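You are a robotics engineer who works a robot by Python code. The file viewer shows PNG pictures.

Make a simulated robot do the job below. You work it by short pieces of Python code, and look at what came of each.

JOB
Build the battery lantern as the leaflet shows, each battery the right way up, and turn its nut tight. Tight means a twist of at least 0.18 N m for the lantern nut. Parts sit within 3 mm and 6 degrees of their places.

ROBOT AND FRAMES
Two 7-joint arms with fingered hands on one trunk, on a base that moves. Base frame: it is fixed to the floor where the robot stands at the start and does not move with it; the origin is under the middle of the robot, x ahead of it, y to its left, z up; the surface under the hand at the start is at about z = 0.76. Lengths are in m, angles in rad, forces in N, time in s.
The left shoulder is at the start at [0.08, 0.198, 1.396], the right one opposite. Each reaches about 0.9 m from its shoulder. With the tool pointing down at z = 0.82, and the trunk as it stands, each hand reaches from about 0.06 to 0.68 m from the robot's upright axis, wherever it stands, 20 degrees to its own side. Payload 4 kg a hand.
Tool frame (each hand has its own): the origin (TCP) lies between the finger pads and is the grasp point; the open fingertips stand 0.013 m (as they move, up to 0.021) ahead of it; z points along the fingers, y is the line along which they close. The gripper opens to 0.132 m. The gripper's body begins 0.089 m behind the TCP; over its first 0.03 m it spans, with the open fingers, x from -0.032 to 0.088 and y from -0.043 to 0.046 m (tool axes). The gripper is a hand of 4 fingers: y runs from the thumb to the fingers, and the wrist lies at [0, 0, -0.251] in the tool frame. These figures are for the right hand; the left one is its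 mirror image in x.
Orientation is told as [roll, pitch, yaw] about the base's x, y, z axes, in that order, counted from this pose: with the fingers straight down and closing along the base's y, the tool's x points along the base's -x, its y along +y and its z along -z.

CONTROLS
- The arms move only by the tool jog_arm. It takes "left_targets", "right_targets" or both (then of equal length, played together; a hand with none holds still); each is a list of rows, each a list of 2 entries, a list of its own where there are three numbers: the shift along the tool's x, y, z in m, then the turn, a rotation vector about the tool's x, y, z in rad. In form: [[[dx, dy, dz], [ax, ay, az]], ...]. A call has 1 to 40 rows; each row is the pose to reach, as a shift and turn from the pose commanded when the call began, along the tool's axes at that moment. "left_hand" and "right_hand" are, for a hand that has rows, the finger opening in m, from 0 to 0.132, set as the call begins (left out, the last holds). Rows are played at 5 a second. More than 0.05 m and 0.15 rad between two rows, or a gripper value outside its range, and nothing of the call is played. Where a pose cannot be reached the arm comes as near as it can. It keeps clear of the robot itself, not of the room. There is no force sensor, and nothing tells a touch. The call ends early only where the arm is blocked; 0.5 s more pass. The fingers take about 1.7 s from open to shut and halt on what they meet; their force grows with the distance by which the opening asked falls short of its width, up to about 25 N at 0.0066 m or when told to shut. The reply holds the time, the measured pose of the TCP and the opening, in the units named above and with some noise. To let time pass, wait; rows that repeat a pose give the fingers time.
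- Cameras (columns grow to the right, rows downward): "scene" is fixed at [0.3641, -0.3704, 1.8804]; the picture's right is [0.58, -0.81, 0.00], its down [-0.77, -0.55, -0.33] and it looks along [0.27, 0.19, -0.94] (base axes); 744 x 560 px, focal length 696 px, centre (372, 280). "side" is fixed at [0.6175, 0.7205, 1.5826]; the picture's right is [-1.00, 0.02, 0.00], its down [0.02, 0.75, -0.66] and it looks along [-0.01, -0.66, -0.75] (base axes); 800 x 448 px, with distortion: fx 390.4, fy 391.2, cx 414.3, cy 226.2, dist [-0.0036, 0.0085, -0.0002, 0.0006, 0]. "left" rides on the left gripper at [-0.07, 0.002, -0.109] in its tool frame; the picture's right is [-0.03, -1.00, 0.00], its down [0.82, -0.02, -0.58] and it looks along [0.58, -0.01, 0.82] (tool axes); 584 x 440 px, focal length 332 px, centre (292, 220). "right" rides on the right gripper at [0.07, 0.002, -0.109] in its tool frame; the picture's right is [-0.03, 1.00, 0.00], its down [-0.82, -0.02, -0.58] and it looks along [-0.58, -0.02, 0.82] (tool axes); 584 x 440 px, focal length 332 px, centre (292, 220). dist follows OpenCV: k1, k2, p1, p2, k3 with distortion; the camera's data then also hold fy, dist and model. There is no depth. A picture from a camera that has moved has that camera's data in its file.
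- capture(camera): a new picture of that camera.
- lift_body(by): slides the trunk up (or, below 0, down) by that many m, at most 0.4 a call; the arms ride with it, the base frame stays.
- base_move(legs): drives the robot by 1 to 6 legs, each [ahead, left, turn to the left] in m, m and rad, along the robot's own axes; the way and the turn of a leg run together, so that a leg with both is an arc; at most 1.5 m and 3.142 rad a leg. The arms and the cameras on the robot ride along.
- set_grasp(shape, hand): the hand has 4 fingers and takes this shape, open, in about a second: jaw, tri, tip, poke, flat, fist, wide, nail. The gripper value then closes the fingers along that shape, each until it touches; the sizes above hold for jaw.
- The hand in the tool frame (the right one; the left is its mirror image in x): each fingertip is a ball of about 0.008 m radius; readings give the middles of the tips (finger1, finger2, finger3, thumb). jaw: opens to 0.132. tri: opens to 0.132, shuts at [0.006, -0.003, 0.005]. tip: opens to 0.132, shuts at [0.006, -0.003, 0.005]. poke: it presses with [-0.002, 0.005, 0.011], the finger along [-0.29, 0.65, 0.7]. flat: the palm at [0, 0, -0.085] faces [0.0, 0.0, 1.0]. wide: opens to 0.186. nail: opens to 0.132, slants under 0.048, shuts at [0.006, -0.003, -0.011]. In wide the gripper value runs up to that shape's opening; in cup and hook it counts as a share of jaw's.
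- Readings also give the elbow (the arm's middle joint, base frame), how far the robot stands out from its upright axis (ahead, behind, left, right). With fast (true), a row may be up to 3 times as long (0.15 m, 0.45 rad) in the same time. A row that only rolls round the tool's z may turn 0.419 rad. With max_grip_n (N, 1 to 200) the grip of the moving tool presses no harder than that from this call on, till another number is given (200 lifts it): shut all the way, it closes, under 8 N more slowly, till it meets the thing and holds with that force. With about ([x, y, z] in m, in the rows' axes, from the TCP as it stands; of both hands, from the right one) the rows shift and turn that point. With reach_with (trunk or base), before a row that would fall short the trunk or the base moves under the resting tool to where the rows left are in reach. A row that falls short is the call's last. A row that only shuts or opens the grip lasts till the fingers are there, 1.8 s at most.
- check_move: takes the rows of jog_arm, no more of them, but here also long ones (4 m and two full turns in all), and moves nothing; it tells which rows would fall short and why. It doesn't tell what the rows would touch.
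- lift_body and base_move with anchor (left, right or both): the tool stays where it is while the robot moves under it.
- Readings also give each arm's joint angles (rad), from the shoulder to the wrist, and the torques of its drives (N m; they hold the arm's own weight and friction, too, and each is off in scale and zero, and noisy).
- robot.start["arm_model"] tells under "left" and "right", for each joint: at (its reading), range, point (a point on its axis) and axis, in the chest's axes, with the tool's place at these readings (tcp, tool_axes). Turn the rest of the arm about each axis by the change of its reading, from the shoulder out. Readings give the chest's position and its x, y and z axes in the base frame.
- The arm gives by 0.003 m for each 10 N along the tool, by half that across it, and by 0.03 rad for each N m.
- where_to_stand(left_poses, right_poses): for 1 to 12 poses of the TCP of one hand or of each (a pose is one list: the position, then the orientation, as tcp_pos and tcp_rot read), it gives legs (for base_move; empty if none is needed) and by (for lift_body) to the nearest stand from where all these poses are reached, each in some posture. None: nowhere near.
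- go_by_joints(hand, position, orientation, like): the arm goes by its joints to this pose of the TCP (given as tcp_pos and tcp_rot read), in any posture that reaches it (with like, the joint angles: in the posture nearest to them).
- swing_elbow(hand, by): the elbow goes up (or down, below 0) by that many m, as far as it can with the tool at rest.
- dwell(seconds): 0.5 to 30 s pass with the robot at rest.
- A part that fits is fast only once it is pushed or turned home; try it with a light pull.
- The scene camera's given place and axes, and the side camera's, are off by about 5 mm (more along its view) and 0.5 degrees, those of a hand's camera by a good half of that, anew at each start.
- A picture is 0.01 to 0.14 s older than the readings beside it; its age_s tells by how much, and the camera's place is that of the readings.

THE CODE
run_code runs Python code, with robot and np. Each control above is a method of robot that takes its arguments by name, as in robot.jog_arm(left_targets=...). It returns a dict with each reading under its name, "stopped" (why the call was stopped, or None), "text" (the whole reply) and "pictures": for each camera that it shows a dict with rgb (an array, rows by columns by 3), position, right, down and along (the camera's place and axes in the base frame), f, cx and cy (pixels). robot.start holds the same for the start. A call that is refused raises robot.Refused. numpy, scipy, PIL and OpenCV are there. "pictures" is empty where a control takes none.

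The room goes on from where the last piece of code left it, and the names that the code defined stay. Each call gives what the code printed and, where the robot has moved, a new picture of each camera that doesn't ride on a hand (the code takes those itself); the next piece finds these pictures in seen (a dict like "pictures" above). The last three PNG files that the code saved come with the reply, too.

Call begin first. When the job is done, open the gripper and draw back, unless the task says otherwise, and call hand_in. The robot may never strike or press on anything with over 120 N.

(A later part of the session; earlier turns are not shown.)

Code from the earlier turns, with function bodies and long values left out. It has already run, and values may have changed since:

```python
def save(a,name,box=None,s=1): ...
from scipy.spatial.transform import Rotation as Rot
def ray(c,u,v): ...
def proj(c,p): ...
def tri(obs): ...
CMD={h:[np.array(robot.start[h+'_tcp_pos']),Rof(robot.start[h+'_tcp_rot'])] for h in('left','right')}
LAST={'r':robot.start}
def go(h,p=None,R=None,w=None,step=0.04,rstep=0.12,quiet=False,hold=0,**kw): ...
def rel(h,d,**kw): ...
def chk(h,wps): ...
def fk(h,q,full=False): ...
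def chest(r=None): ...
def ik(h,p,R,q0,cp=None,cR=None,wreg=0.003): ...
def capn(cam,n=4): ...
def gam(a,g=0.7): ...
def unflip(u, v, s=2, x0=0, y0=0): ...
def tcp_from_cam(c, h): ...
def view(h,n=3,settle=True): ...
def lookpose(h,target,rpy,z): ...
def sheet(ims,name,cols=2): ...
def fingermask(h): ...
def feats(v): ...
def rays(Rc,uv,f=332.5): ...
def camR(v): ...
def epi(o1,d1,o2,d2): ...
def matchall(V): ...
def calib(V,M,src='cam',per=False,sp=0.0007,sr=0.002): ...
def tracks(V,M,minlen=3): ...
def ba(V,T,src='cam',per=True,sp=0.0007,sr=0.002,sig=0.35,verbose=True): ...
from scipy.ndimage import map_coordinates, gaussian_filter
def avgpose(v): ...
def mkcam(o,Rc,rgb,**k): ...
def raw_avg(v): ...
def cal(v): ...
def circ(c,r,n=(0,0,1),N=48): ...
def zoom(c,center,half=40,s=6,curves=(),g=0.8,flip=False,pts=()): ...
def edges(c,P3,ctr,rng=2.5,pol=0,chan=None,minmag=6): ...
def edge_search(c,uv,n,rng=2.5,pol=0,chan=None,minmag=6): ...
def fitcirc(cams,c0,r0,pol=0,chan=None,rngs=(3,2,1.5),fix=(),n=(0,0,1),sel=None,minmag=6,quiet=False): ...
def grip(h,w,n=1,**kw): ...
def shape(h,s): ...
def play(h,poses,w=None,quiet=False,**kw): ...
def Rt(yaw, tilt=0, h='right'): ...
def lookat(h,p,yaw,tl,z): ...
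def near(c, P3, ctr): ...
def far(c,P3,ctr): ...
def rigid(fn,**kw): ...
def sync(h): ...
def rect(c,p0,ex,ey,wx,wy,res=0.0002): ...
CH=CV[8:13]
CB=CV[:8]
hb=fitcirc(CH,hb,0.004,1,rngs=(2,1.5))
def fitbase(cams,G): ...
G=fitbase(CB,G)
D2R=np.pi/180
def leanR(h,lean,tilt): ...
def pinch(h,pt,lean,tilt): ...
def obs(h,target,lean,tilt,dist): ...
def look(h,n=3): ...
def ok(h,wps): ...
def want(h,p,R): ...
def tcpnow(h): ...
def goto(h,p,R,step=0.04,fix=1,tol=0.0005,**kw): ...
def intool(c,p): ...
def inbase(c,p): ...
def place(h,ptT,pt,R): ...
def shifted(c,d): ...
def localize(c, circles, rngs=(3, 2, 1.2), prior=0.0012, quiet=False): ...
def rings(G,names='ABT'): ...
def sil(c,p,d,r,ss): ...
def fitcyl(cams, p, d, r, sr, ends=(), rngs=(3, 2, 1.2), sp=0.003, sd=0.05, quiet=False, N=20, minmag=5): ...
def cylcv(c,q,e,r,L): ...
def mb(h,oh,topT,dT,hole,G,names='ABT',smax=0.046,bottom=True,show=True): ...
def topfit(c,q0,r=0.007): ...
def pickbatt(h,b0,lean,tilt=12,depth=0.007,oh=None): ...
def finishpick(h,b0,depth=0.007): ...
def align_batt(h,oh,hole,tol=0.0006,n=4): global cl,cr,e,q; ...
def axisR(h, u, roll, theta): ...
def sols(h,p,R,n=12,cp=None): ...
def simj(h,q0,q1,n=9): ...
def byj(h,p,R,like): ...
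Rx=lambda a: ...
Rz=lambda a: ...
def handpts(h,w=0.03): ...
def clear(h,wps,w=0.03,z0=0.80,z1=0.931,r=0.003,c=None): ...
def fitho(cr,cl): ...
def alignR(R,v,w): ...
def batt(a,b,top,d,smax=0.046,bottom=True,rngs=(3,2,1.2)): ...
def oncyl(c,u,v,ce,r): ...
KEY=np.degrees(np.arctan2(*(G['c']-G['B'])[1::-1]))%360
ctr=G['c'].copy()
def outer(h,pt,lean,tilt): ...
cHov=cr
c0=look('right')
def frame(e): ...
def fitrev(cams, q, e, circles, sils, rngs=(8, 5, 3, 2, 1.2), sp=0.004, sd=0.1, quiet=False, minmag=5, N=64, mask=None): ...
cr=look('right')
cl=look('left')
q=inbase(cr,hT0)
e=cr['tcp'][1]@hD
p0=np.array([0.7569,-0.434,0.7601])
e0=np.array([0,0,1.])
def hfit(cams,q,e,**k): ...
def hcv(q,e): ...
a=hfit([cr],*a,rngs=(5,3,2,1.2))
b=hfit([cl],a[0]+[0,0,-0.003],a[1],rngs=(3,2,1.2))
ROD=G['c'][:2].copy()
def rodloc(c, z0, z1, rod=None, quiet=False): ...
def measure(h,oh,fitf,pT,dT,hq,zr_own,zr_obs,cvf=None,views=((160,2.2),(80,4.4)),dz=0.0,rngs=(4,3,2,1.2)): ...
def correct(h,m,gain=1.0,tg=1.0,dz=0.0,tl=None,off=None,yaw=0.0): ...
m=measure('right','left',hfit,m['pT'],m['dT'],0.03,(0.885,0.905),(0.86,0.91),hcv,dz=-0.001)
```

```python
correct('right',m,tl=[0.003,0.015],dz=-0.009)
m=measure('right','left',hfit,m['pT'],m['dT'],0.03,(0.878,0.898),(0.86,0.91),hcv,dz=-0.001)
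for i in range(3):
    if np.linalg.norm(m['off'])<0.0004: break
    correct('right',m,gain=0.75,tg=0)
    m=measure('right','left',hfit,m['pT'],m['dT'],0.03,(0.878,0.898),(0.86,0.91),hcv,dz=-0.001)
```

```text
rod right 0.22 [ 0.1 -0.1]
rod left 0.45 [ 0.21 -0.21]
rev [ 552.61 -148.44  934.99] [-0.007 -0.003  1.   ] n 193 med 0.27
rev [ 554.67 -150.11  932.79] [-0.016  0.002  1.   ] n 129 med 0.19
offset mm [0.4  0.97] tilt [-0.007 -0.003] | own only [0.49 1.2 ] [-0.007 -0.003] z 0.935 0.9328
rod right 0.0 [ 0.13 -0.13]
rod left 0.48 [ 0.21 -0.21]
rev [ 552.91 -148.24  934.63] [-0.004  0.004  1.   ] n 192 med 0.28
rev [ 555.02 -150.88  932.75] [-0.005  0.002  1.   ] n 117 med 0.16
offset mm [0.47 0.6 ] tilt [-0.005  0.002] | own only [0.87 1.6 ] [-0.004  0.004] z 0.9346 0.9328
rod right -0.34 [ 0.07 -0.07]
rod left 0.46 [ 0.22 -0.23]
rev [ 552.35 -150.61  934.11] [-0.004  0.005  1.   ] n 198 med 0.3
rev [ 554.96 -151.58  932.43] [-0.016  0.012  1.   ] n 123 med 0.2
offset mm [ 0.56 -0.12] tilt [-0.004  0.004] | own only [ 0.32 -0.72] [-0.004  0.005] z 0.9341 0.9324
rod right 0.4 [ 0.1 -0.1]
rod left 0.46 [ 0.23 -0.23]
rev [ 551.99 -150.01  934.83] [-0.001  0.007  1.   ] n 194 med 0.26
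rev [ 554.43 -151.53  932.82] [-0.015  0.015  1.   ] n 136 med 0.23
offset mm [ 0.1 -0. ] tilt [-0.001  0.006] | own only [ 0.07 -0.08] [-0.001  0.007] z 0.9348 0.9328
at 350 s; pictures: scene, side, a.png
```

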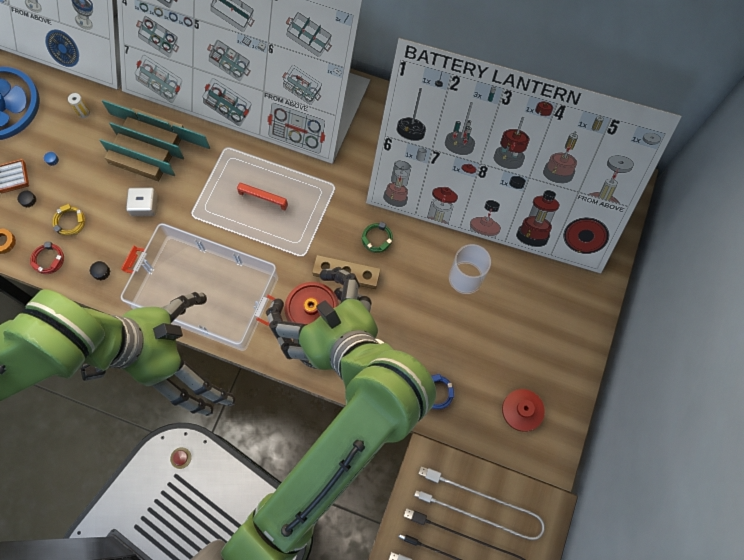

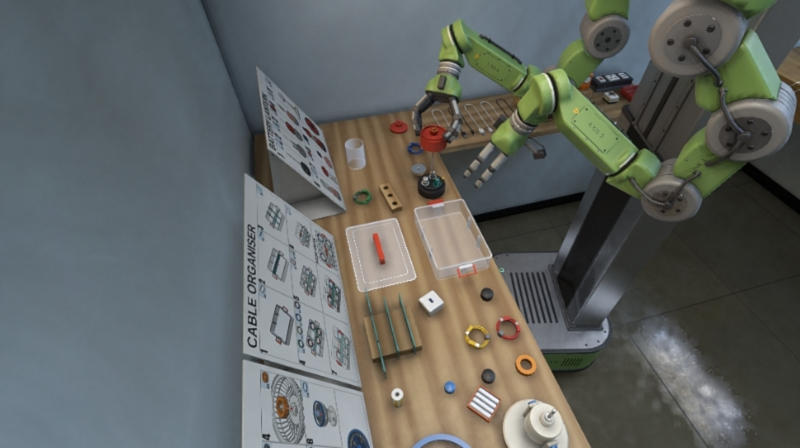

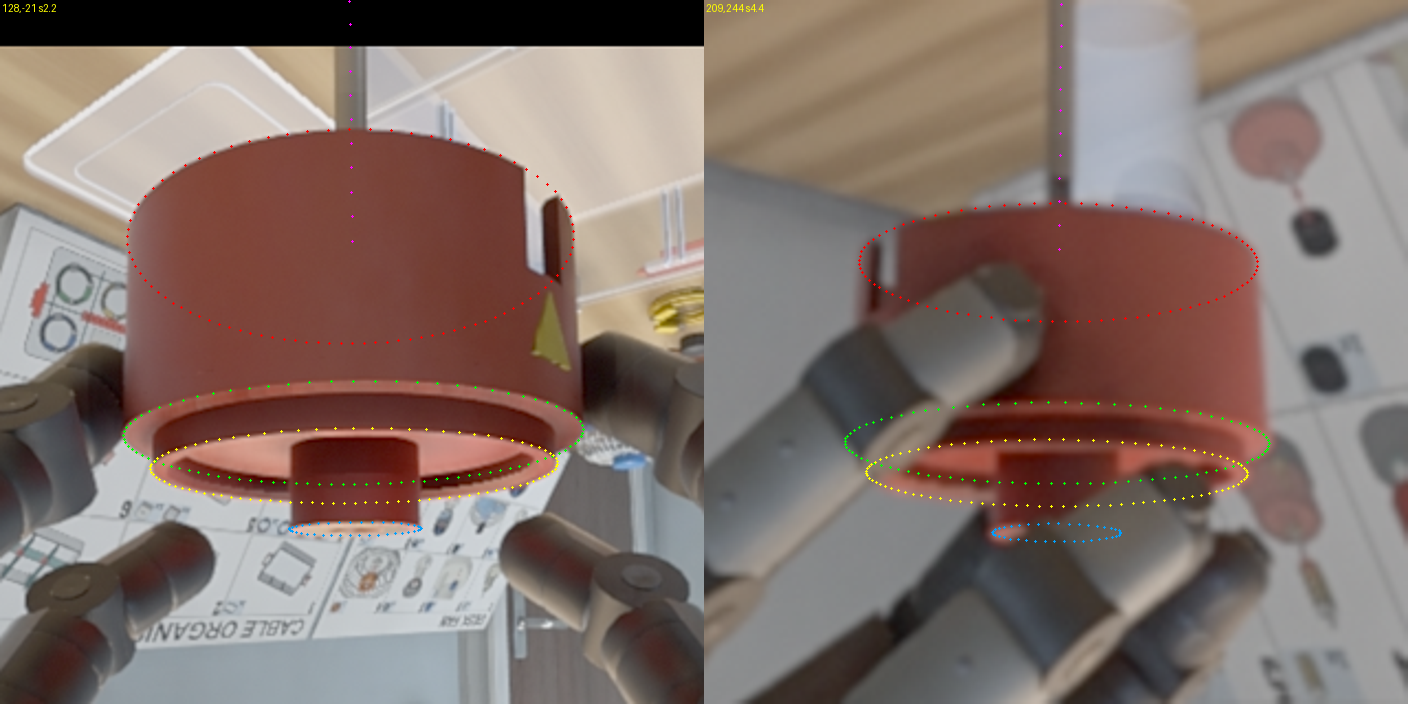

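```python
def hm(m,**k):
    z=m['q'][2]+k.pop('dzq',0)
    r=measure('right','left',hfit,m['pT'],m['dT'],0.03,(z-0.055,z-0.036),(max(0.825,z-0.075),z-0.022),hcv,dz=-0.001)
    print('   in tool',np.round(r['pT']*1000,1),np.round(r['dT'],3),LAST['r']['right_joint torques']);return r
for dz in(-0.014,-0.008,-0.008,-0.008):
    correct('right',m,gain=0.7,tg=0.7,dz=0)
    rel('right',[0,0,dz],step=0.002,quiet=True)
    p_=m['pT'];m=hm(m,dzq=dz)
    if np.linalg.norm(m['pT']-p_)>0.002 or np.linalg.norm(m['tl'])>0.03: print('check');break
```

```text
rod right -0.32 [ 0.08 -0.08]
rod left 0.47 [ 0.25 -0.25]
rev [ 551.91 -149.98  918.67] [0.004 0.019 1.   ] n 195 med 0.29
rev [ 553.8  -152.1   917.52] [-0.003  0.027  1.   ] n 113 med 0.14
offset mm [-0.12 -0.26] tilt [0.005 0.021] | own only [0.11 0.31] [0.004 0.019] z 0.9187 0.9175
   in tool [34.5  0.1 19.7] [-0.759 -0.001 -0.651] [1.02, 4.52, 7.39, 9.6, 0.97, 1.04, -0.05]
rod right 0.28 [ 0.09 -0.09]
rod left 0.45 [ 0.24 -0.24]
rev [ 551.24 -149.57  912.02] [0.01  0.008 1.   ] n 196 med 0.26
rev [ 553.69 -151.28  910.18] [-0.002  0.02   1.   ] n 113 med 0.17
offset mm [-0.34  0.44] tilt [0.011 0.011] | own only [-0.36  0.39] [0.01  0.008] z 0.912 0.9102
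   in tool [34.6  0.1 19.6] [-0.764 -0.002 -0.646] [1.58, 4.46, 7.08, 9.22, 1.02, 1.02, -0.03]
rod right 0.82 [ 0.11 -0.1 ]
rod left 0.44 [ 0.25 -0.25]
rev [ 551.94 -149.92  903.55] [0.003 0.012 1.   ] n 199 med 0.29
rev [ 553.99 -151.67  901.66] [-0.006  0.021  1.   ] n 110 med 0.15
offset mm [ 0.04 -0.06] tilt [0.004 0.014] | own only [0.12 0.16] [0.003 0.012] z 0.9036 0.9017
   in tool [34.9  0.1 19.6] [-0.77  -0.003 -0.638] [1.68, 4.15, 7.14, 9.58, 0.99, 1.06, -0.03]
rod right 0 []
rod left 0.43 [ 0.29 -0.29]
rev [ 552.72 -148.94  895.03] [0.005 0.003 1.   ] n 195 med 0.26
rev [ 554.98 -151.61  893.36] [0.003 0.008 1.   ] n 112 med 0.19
offset mm [0.64 0.08] tilt [0.006 0.006] | own only [0.96 0.88] [0.005 0.003] z 0.895 0.8934
   in tool [35.   0.1 19.8] [-0.774 -0.004 -0.634] [1.38, 4.31, 7.07, 9.36, 1.11, 1.02, -0.11]
at 362 s; pictures: scene, side, a.png
```

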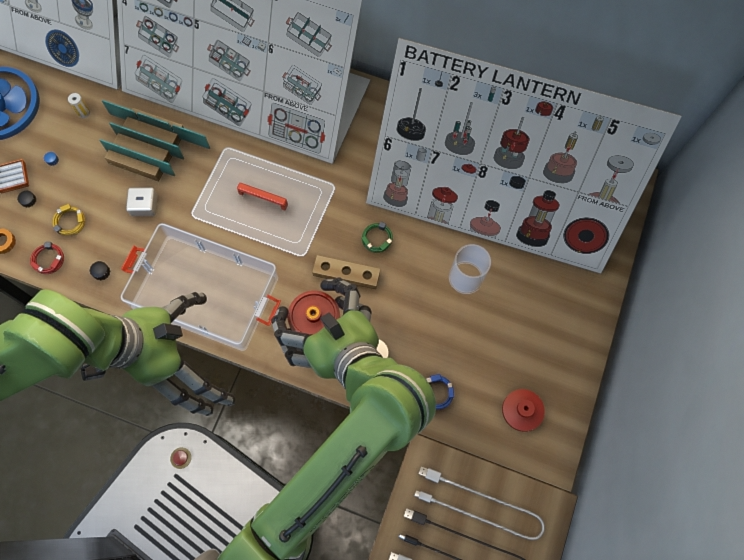

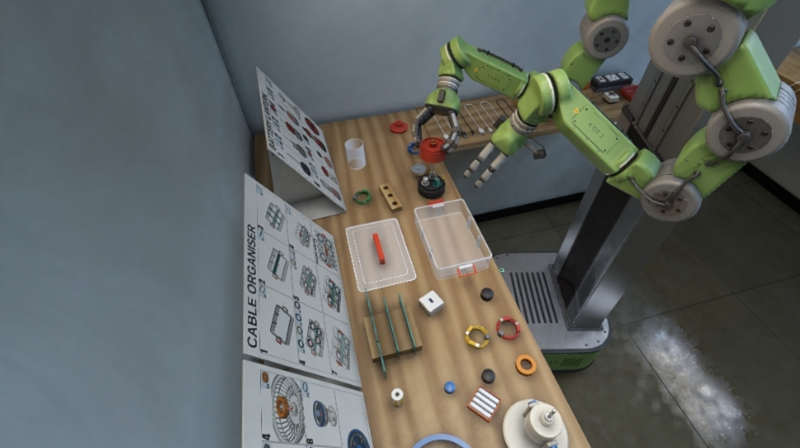

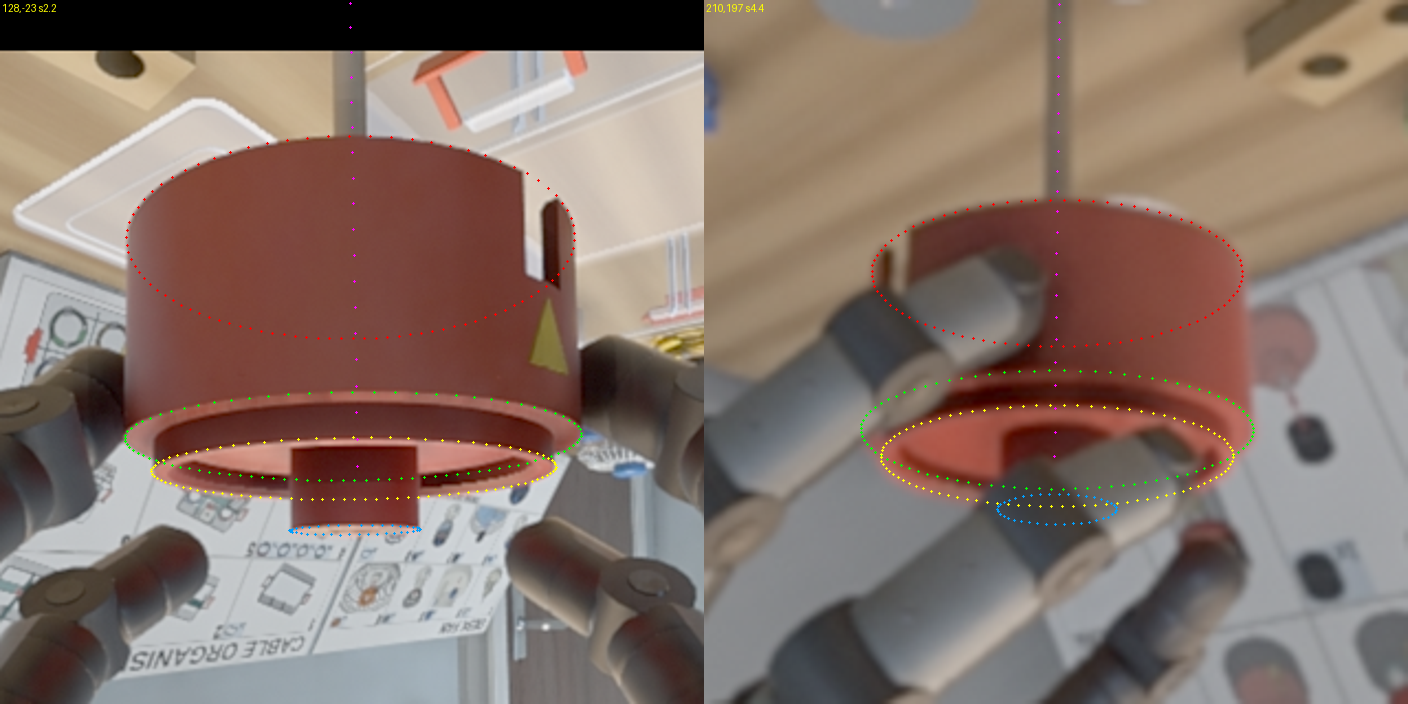

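```python
import inspect
def rodloc(c,z0,z1,rod=None,quiet=False):
    rod=ROD if rod is None else rod
    v=np.r_[rod-c['position'][:2],0];v/=np.linalg.norm(v);t=np.array([-v[1],v[0],0]);dl=0
    for rng in(5,2.5,1.5):
        s=shifted(c,t*dl);ms=[]
        for P3 in sil(s,np.r_[rod,0.],np.array([0,0,1.]),0.003,np.linspace(z0,z1,25)):
            uv=proj(s,P3);n=proj(s,P3+t*0.001)-uv;sc=np.linalg.norm(n,axis=1);n/=sc[:,None]
            ee,n,k=edge_search(s,uv,n,min(rng,2.6*sc.mean()),0,None,3)
            if k.sum()>3: ms.append(np.median((((ee-uv)*n).sum(1)/sc)[k]))
        if ms: dl-=np.mean(ms)/1000
    if not quiet: print('rod',c.get('h'),round(dl*1000,2),np.round(ms,2))
    s=shifted(c,t*dl)
    if 'tcp' in c: s['tcp']=(c['tcp'][0]+t*dl,c['tcp'][1])
    return s,t
def hm(m,dzq=0):
    z=m['q'][2]+dzq
    r=measure('right','left',hfit,m['pT'],m['dT'],0.03,(z+0.05,min(z+0.09,0.925)) if z<0.865 else (z-0.045,z-0.025),(z+0.055,min(z+0.11,0.925)) if z<0.85 else (0.825,z-0.024),hcv,dz=-0.001)
    print('   in tool',np.round(r['pT']*1000,1),np.round(r['dT'],3),LAST['r']['right_joint torques']);return r
for dz in(-0.016,-0.022,-0.024,-0.022):
    correct('right',m,gain=0.6,tg=0.6,dz=0)
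    rel('right',[0,0,dz],step=0.0025,quiet=True)
    p_=m['pT'];m=hm(m,dzq=dz)
    if np.linalg.norm(m['pT']-p_)>0.002 or np.linalg.norm(m['tl'])>0.035: print('check');break
```

```text
rod right 0.24 [ 0.09 -0.09]
rod left 0.4 [ 0.32 -0.32]
rev [ 551.69 -150.48  880.23] [0.008 0.014 1.   ] n 198 med 0.28
rev [ 553.13 -151.97  878.76] [0.002 0.027 1.   ] n 126 med 0.19
offset mm [-0.05 -0.51] tilt [0.011 0.021] | own only [ 0.02 -0.34] [0.008 0.014] z 0.8802 0.8788
   in tool [35.2  0.1 19.4] [-0.781 -0.003 -0.624] [1.62, 4.54, 7.13, 9.41, 1.09, 1.0, -0.11]
rod right 0.63 [ 0.17 -0.11]
rod left 0.47 [ 0.41 -0.41]
rev [ 552.9  -146.65  857.43] [-0.022 -0.059  0.998] n 187 med 0.22
rev [ 555.05 -148.57  855.17] [-0.025 -0.071  0.997] n 121 med 0.13
offset mm [0.07 0.61] tilt [-0.026 -0.07 ] | own only [0.34 1.29] [-0.022 -0.059] z 0.8574 0.8552
   in tool [34.6  0.3 20.3] [-0.744 -0.004 -0.668] [1.13, 4.38, 6.9, 9.66, 1.27, 1.0, -0.08]
check
at 370 s; pictures: scene, side, a.png
```

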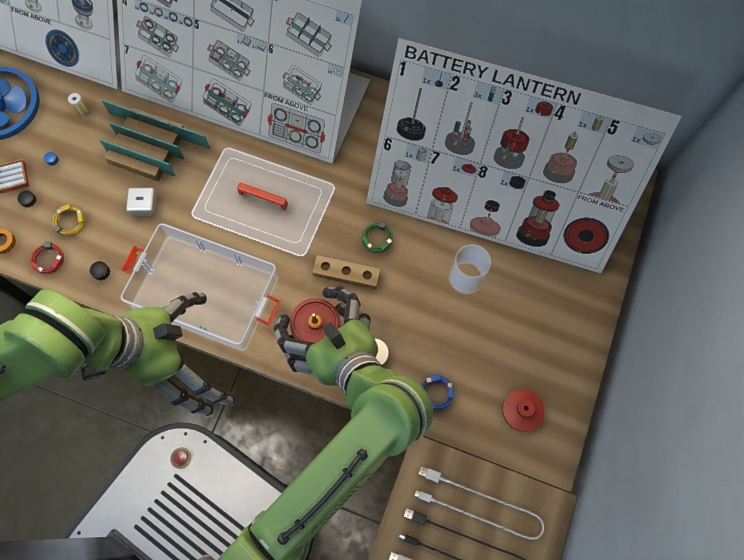

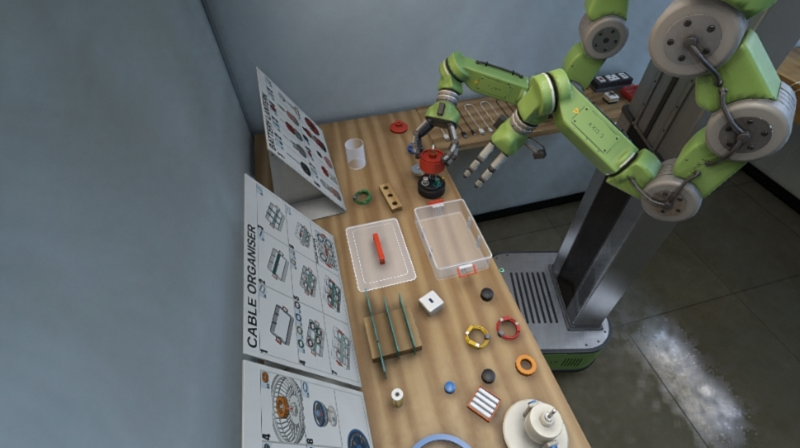

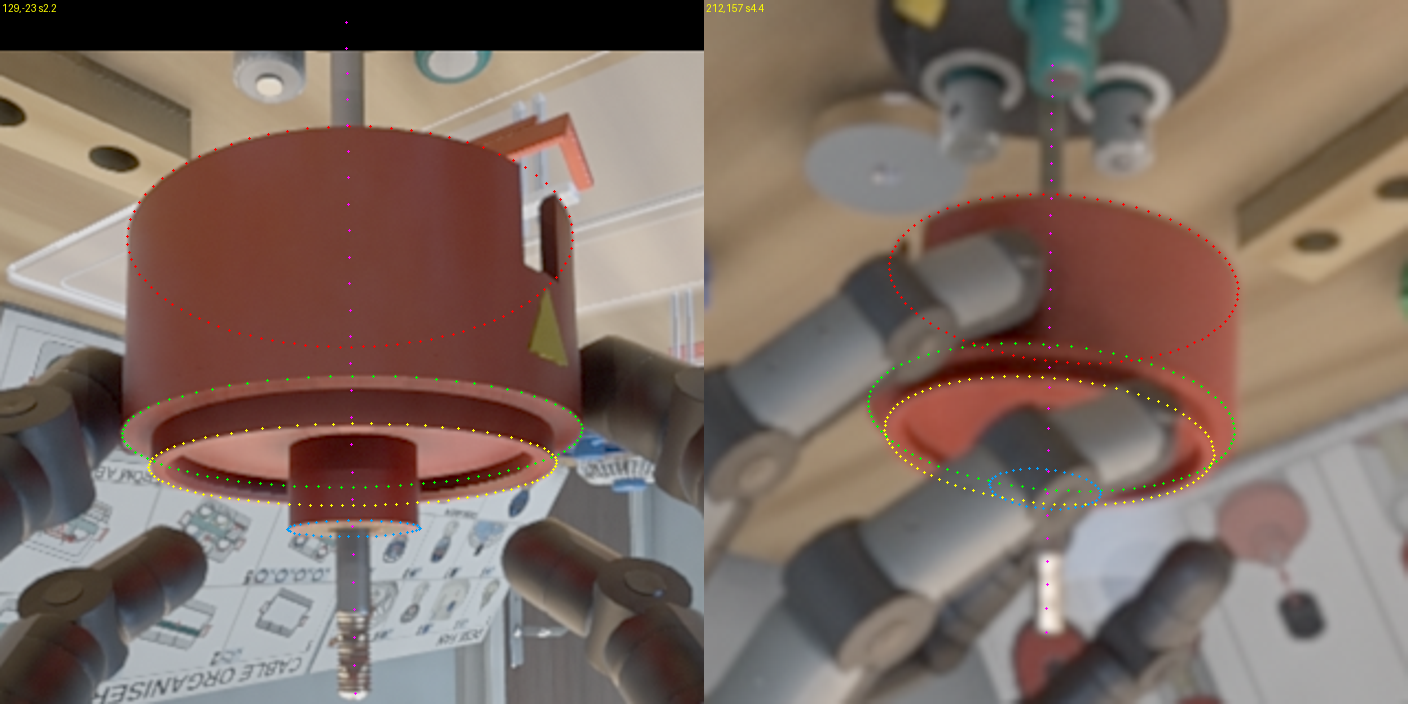

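```python
m['hq']=0.038
correct('right',m,tl=[-0.023,-0.062],off=[0.0,0.0005])
m=hm(m)
```

```text
rod right 0.87 [ 0.14 -0.14]
rod left 0.5 [ 0.35 -0.35]
rev [ 551.88 -151.15  857.55] [0.014 0.053 0.998] n 187 med 0.21
rev [ 554.09 -154.37  854.97] [0.02  0.079 0.997] n 131 med 0.15
offset mm [ 0.13 -0.48] tilt [0.023 0.077] | own only [0.39 0.18] [0.014 0.053] z 0.8576 0.855
   in tool [35.3  0.3 19.9] [-0.775 -0.002 -0.632] [1.7, 4.24, 7.24, 9.92, 1.07, 0.93, -0.07]
at 372 s; pictures: scene, side, a.png
```

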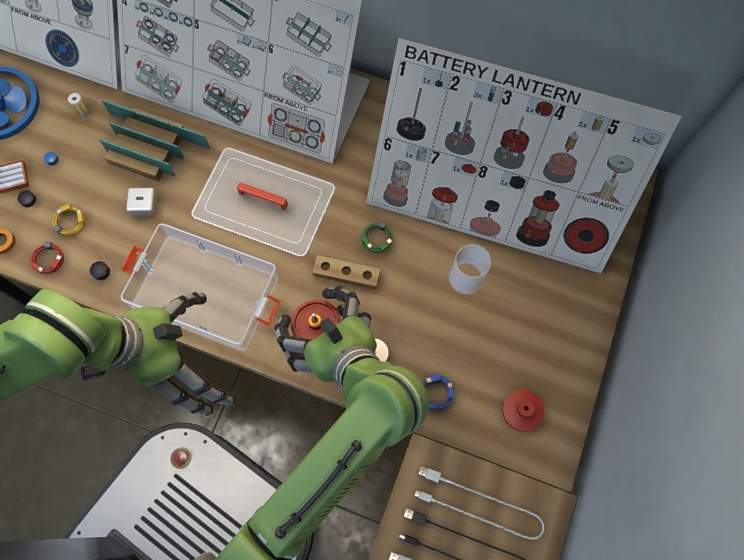

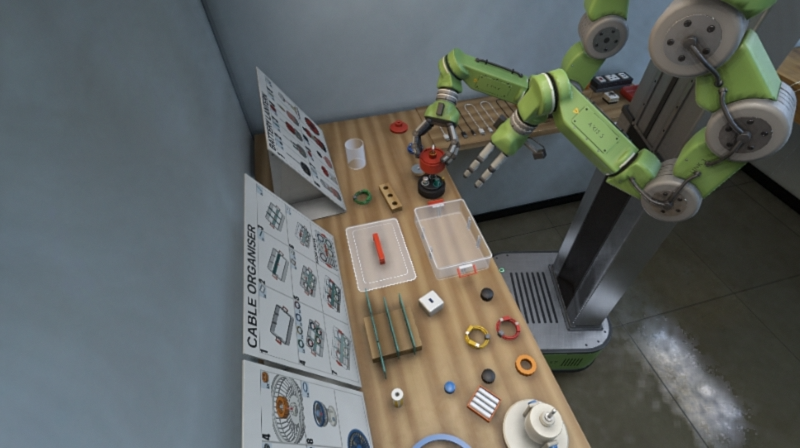

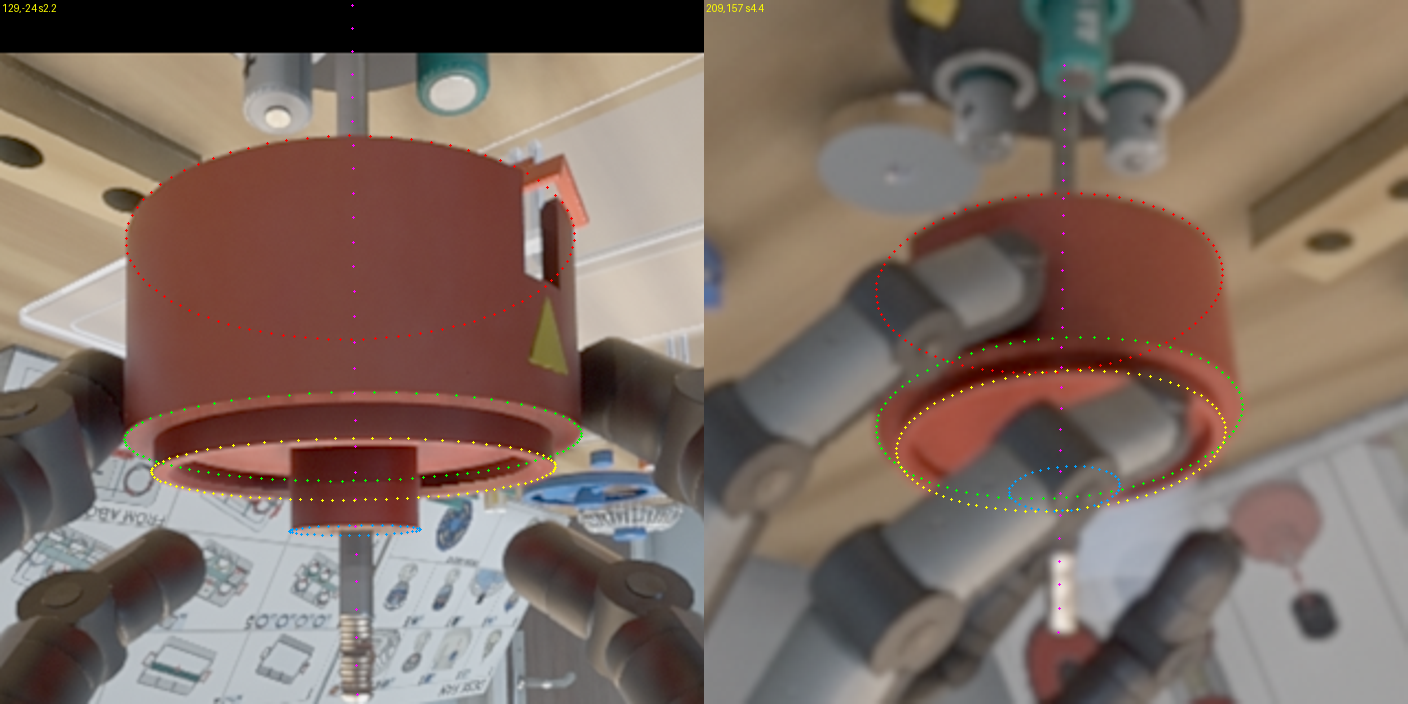

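```python
def slotang(c,q,e):
    im=c['rgb'];a,b=frame(e)
    t=np.arange(170,240,0.25)*D2R;hs=np.linspace(0.018,0.0235,8)
    Pq=q+hs[:,None,None]*e+0.0373*(np.cos(t)[None,:,None]*a+np.sin(t)[None,:,None]*b)
    uv=proj(c,Pq);g=map_coordinates(im[...,1]-im[...,2],[uv[...,1]-.5,uv[...,0]-.5],order=1)
    w=np.clip(g-(g.max()+np.median(g))/2,0,None);an=(w*t[None]).sum()/w.sum()
    d=np.cos(an)*a+np.sin(an)*b;return np.degrees(np.arctan2(d[1],d[0]))%360
print('slot',slotang(m['a'],m['q'],m['e']),'key',KEY)
rel('right',[0.0002,0.0008,0],quiet=True)
rel('right',[0,0,-0.034],step=0.0025,quiet=True)
m=hm(m,dzq=-0.034);print('slot',slotang(m['a'],m['q'],m['e']))
```

```text
slot 202.66813229462954 key 198.91539567180192
rod right 0.2 [ 0.07 -0.07]
rod left 0.4 [ 0.19 -0.22]
rev [ 550.97 -152.27  823.91] [0.01  0.048 0.999] n 188 med 0.26
rev [ 547.52 -150.36  824.78] [0.02  0.066 0.998] n 128 med 0.22
offset mm [-0.53 -0.87] tilt [0.018 0.067] | own only [-0.63 -1.11] [0.01  0.048] z 0.8239 0.8248
   in tool [35.4  0.  19.7] [-0.77  -0.    -0.638] [1.64, 4.13, 6.83, 9.83, 1.05, 0.85, -0.08]
slot 203.00307387237848
at 377 s; pictures: scene, side, a.png
```

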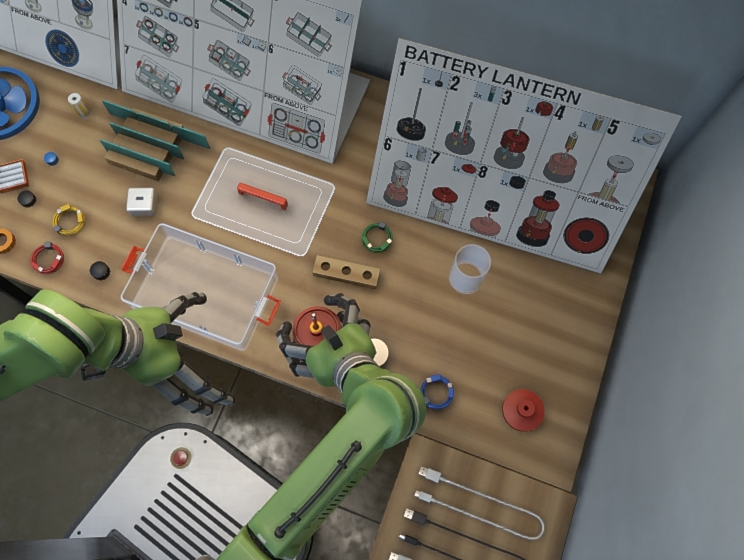

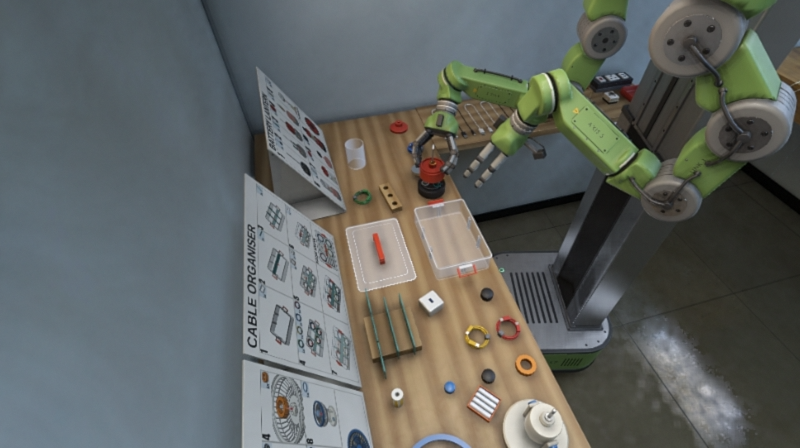

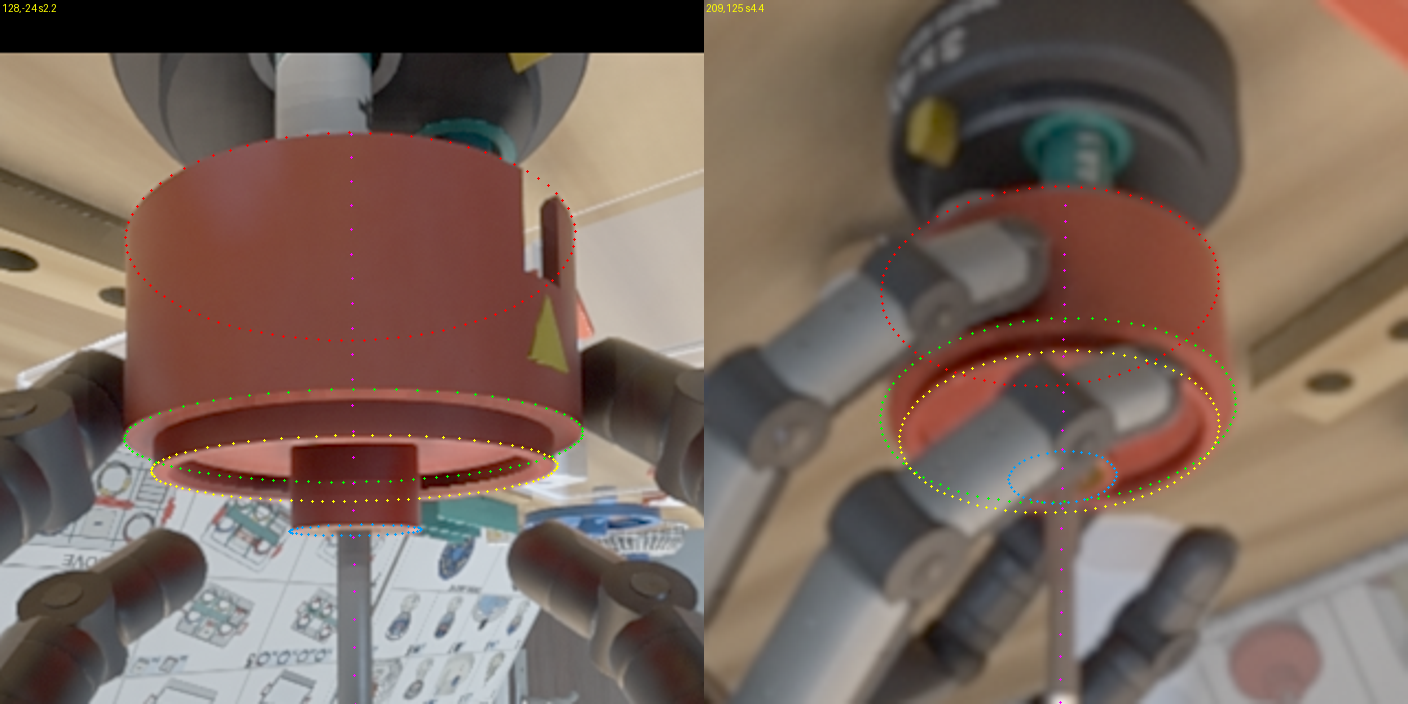

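```python
def ontilt(c,u,v,q,e,r):
    o,d=ray(c,u,v);m_=o-q;m_-=e*(m_@e);dd=d-e*(d@e);a=dd@dd;b=m_@dd;t=(-b-np.sqrt(b*b-a*(m_@m_-r*r)))/a;p=o+t*d-q;h=p@e;p-=h*e
    return round(np.degrees(np.arctan2(p[1],p[0]))%360,1),round(h,4)
print([ontilt(m['a'],128+u/2.2,-24+v/2.2,m['q'],m['e'],0.037) for u,v in[(523,220),(558,230),(547,294)]])
kt=tri([(CB[0],237+209/5,106+165/5),(CB[5],229+(1361-1100)/5,147+212/5)]);print(kt,np.degrees(np.arctan2(*(kt[0]-G['c'])[1::-1]))%360)
m['hq']=0.021
correct('right',m,tl=[0.008,0.03],off=[-0.0005,-0.0012],yaw=-3.5*D2R)
rel('right',[0,0,-0.014],step=0.002,quiet=True)
m=hm(m,dzq=-0.014);print('slot',slotang(m['a'],m['q'],m['e']))
```

```text
[(np.float64(210.1), np.float64(0.0072)), (np.float64(195.8), np.float64(0.0053)), (np.float64(202.3), np.float64(0.0159))]
(array([ 0.5204, -0.1609,  0.8024]), [0.0005, 0.0005]) 199.57163323201115
rod right -0.82 [ 0.11 -0.1 ]
rod left 0.36 [ 0.1  -0.15]
rev [ 552.41 -148.11  809.36] [-0.015 -0.032  0.999] n 188 med 0.23
rev [ 550.76 -148.01  808.82] [ 0.002 -0.014  1.   ] n 138 med 0.25
offset mm [0.01 0.56] tilt [-0.004 -0.01 ] | own only [0.06 0.66] [-0.015 -0.032] z 0.8094 0.8088
   in tool [34.9 -0.  20.4] [-0.739 -0.003 -0.674] [1.26, 3.99, 6.16, 9.43, 1.19, 0.93, -0.12]
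slot 199.9280869181318
at 381 s; pictures: scene, side, a.png
```

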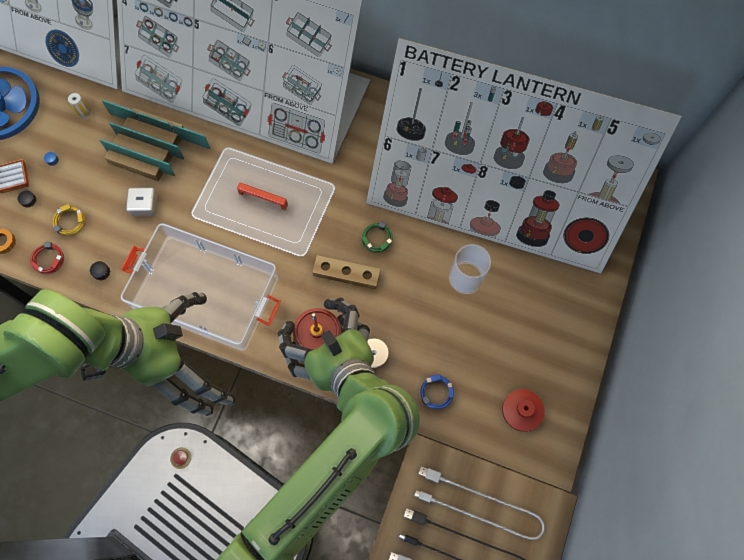

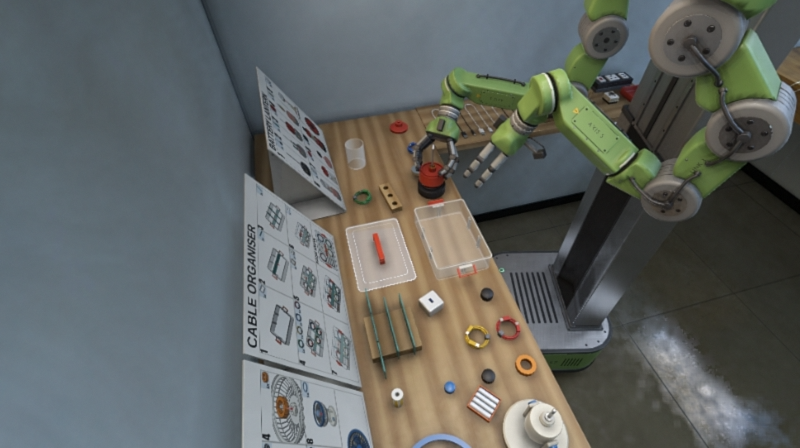

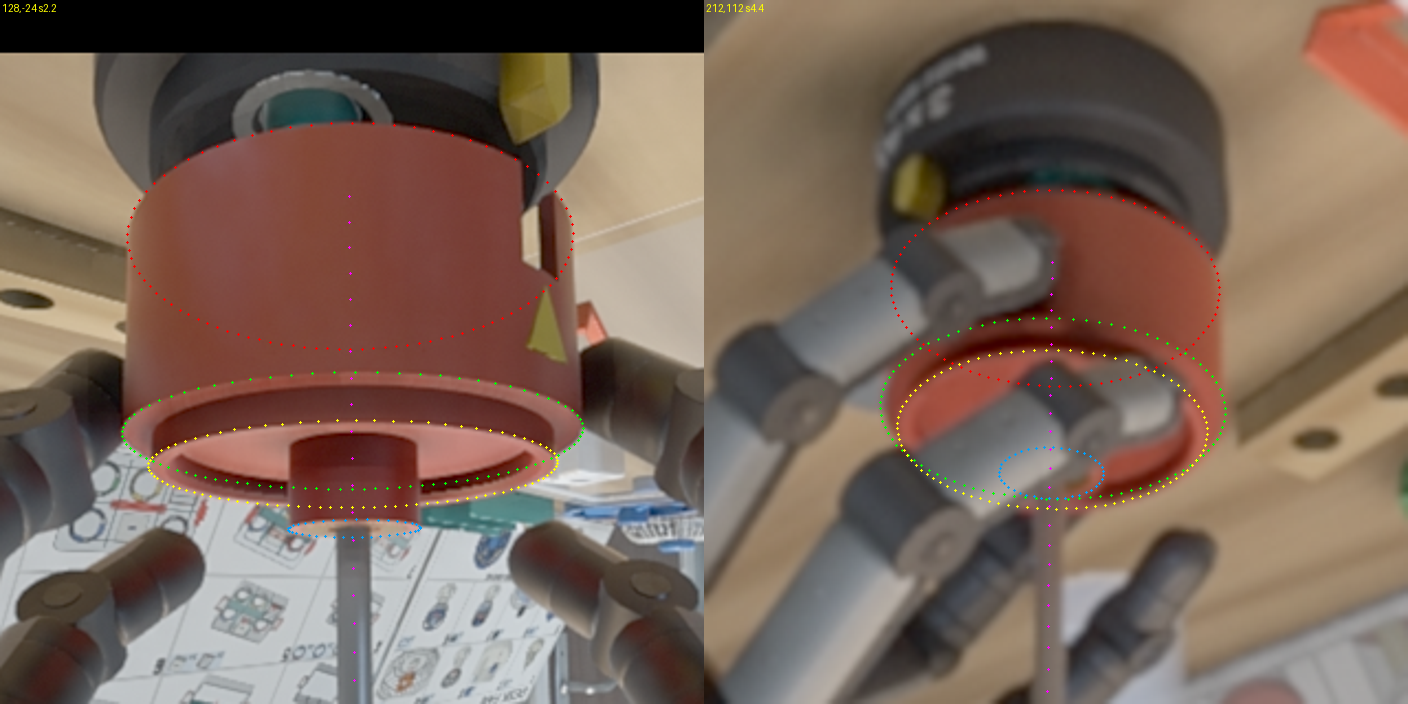

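```python
m['hq']=0.021
correct('right',m,tl=[-0.004,-0.01],off=[0.0001,0.0003],yaw=-0.5*D2R)
for dz in(-0.009,-0.005,-0.004):
    rel('right',[0,0,dz],step=0.0015,quiet=True)
    p_=m['pT'];m=hm(m,dzq=dz);print('slot',slotang(m['a'],m['q'],m['e']))
    if np.linalg.norm(m['pT']-p_)>0.0015 or np.linalg.norm(m['e'][:2])>0.04: print('check');break
```

```text
rod right -0.19 [ 0.08 -0.08]
rod left 0.36 [-0.12 -0.02]
rev [ 551.72 -148.81  799.56] [-0.007 -0.01   1.   ] n 189 med 0.24
rev [ 553.28 -150.27  795.79] [ 0.016 -0.006  1.   ] n 132 med 0.18
offset mm [-0.31  0.77] tilt [0.001 0.005] | own only [-0.38  0.62] [-0.007 -0.01 ] z 0.7996 0.7958
   in tool [35.2  0.3 20.5] [-0.746 -0.002 -0.666] [1.57, 4.68, 6.13, 10.27, 1.14, 0.85, -0.12]
slot 199.5393994070593
rod right 0.13 [ 0.14 -0.14]
rod left 0.32 [-0.01 -0.1 ]
rev [ 552.8  -148.13  793.93] [-0.002  0.005  1.   ] n 195 med 0.23
rev [ 557.48 -151.62  787.38] [ 0.014 -0.031  0.999] n 147 med 0.25
offset mm [0.43 0.93] tilt [-0.012 -0.014] | own only [0.83 1.76] [-0.002  0.005] z 0.7939 0.7874
   in tool [35.6  0.1 20.1] [-0.756 -0.    -0.654] [1.32, 3.99, 6.11, 10.31, 1.16, 0.88, -0.02]
slot 199.5027020810442
rod right 0.43 [ 0.12 -0.12]
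rod left 0.45 [-0.08 -0.46]
rev [ 551.74 -148.93  791.76] [-0.003  0.     1.   ] n 193 med 0.26
rev [ 550.8  -148.57  791.2 ] [-0.007  0.007  1.   ] n 127 med 0.21
offset mm [-0.33  0.68] tilt [-0.002  0.003] | own only [-0.27  0.8 ] [-0.003  0.   ] z 0.7918 0.7912
   in tool [35.5  0.1 20.3] [-0.753 -0.002 -0.658] [1.66, 3.86, 6.16, 9.78, 1.16, 0.72, -0.08]
slot 199.5789555547662
at 390 s; pictures: scene, side, a.png
```

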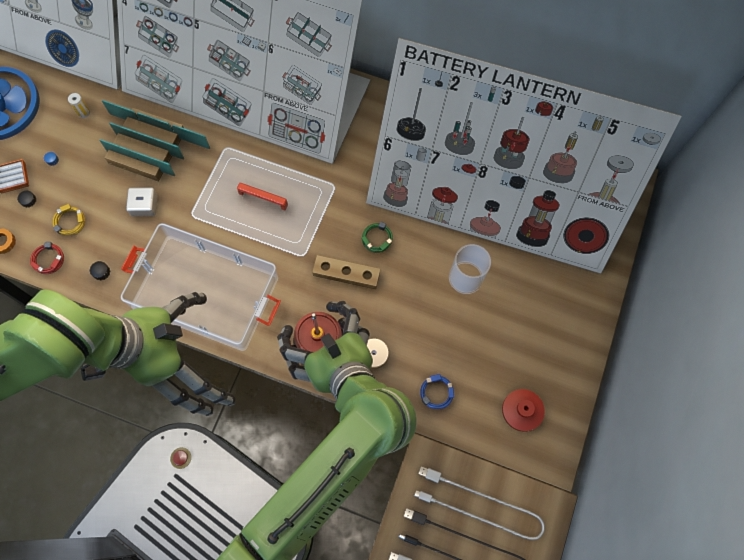

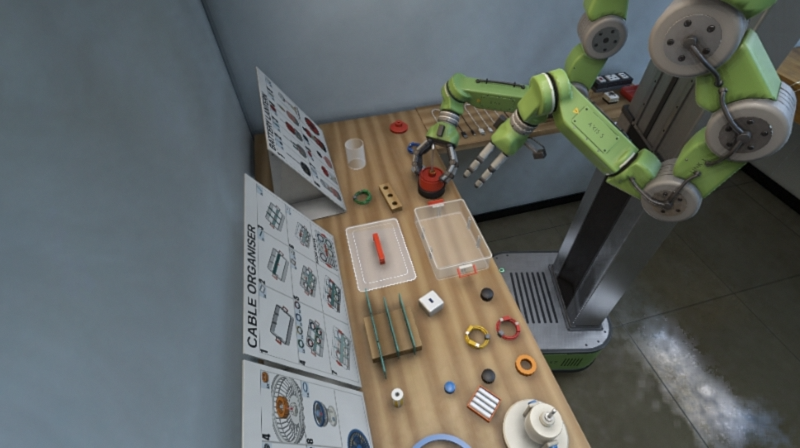

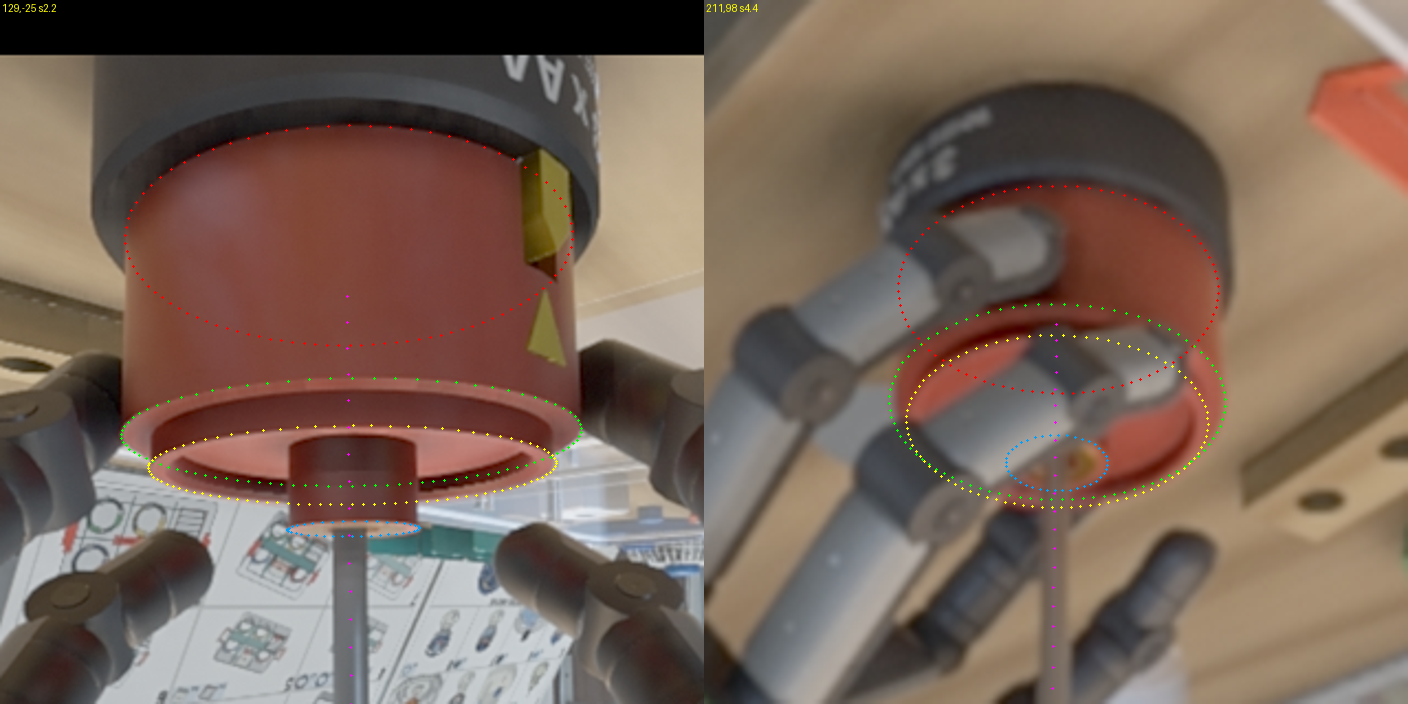

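```python
ims=[]
for dz in(-0.002,-0.0015):
    rel('right',[0,-0.0002,dz],step=0.0008,quiet=True)
    m=hm(m,dzq=dz);ims.append(zoom(m['a'],(292,80),130,3,g=0.5))
sheet(ims,'a.png')
```

```text
rod right -0.37 [ 0.1 -0.1]
rod left 0.36 [-0.1 -0.2]
rev [ 551.92 -149.98  790.63] [0.002 0.002 1.   ] n 193 med 0.3
rev [ 546.15 -146.55  794.62] [-0.007 -0.041  0.999] n 104 med 0.29
offset mm [-0.65 -1.66] tilt [-0.016 -0.035] | own only [ 0.06 -0.19] [0.002 0.002] z 0.7906 0.7946
   in tool [35.5  0.2 20.4] [-0.756 -0.005 -0.655] [1.18, 3.64, 6.58, 9.72, 1.07, 0.77, -0.09]
rod right 0.81 [ 0.1 -0.1]
rod left -0.36 [-0.05 -0.04]
rev [ 551.7  -150.65  789.23] [0.019 0.048 0.999] n 141 med 0.38
rev [ 552.12 -148.99  789.98] [-0.017  0.009  1.   ] n 128 med 0.17
offset mm [0.39 0.57] tilt [-0.004  0.001] | own only [0.36 0.5 ] [0.019 0.048] z 0.7892 0.79
   in tool [35.8  0.1 18.9] [-0.787 -0.004 -0.617] [1.56, 2.68, 4.76, 7.53, 0.19, 0.13, -0.04]
at 394 s; pictures: scene, side, a.png
```

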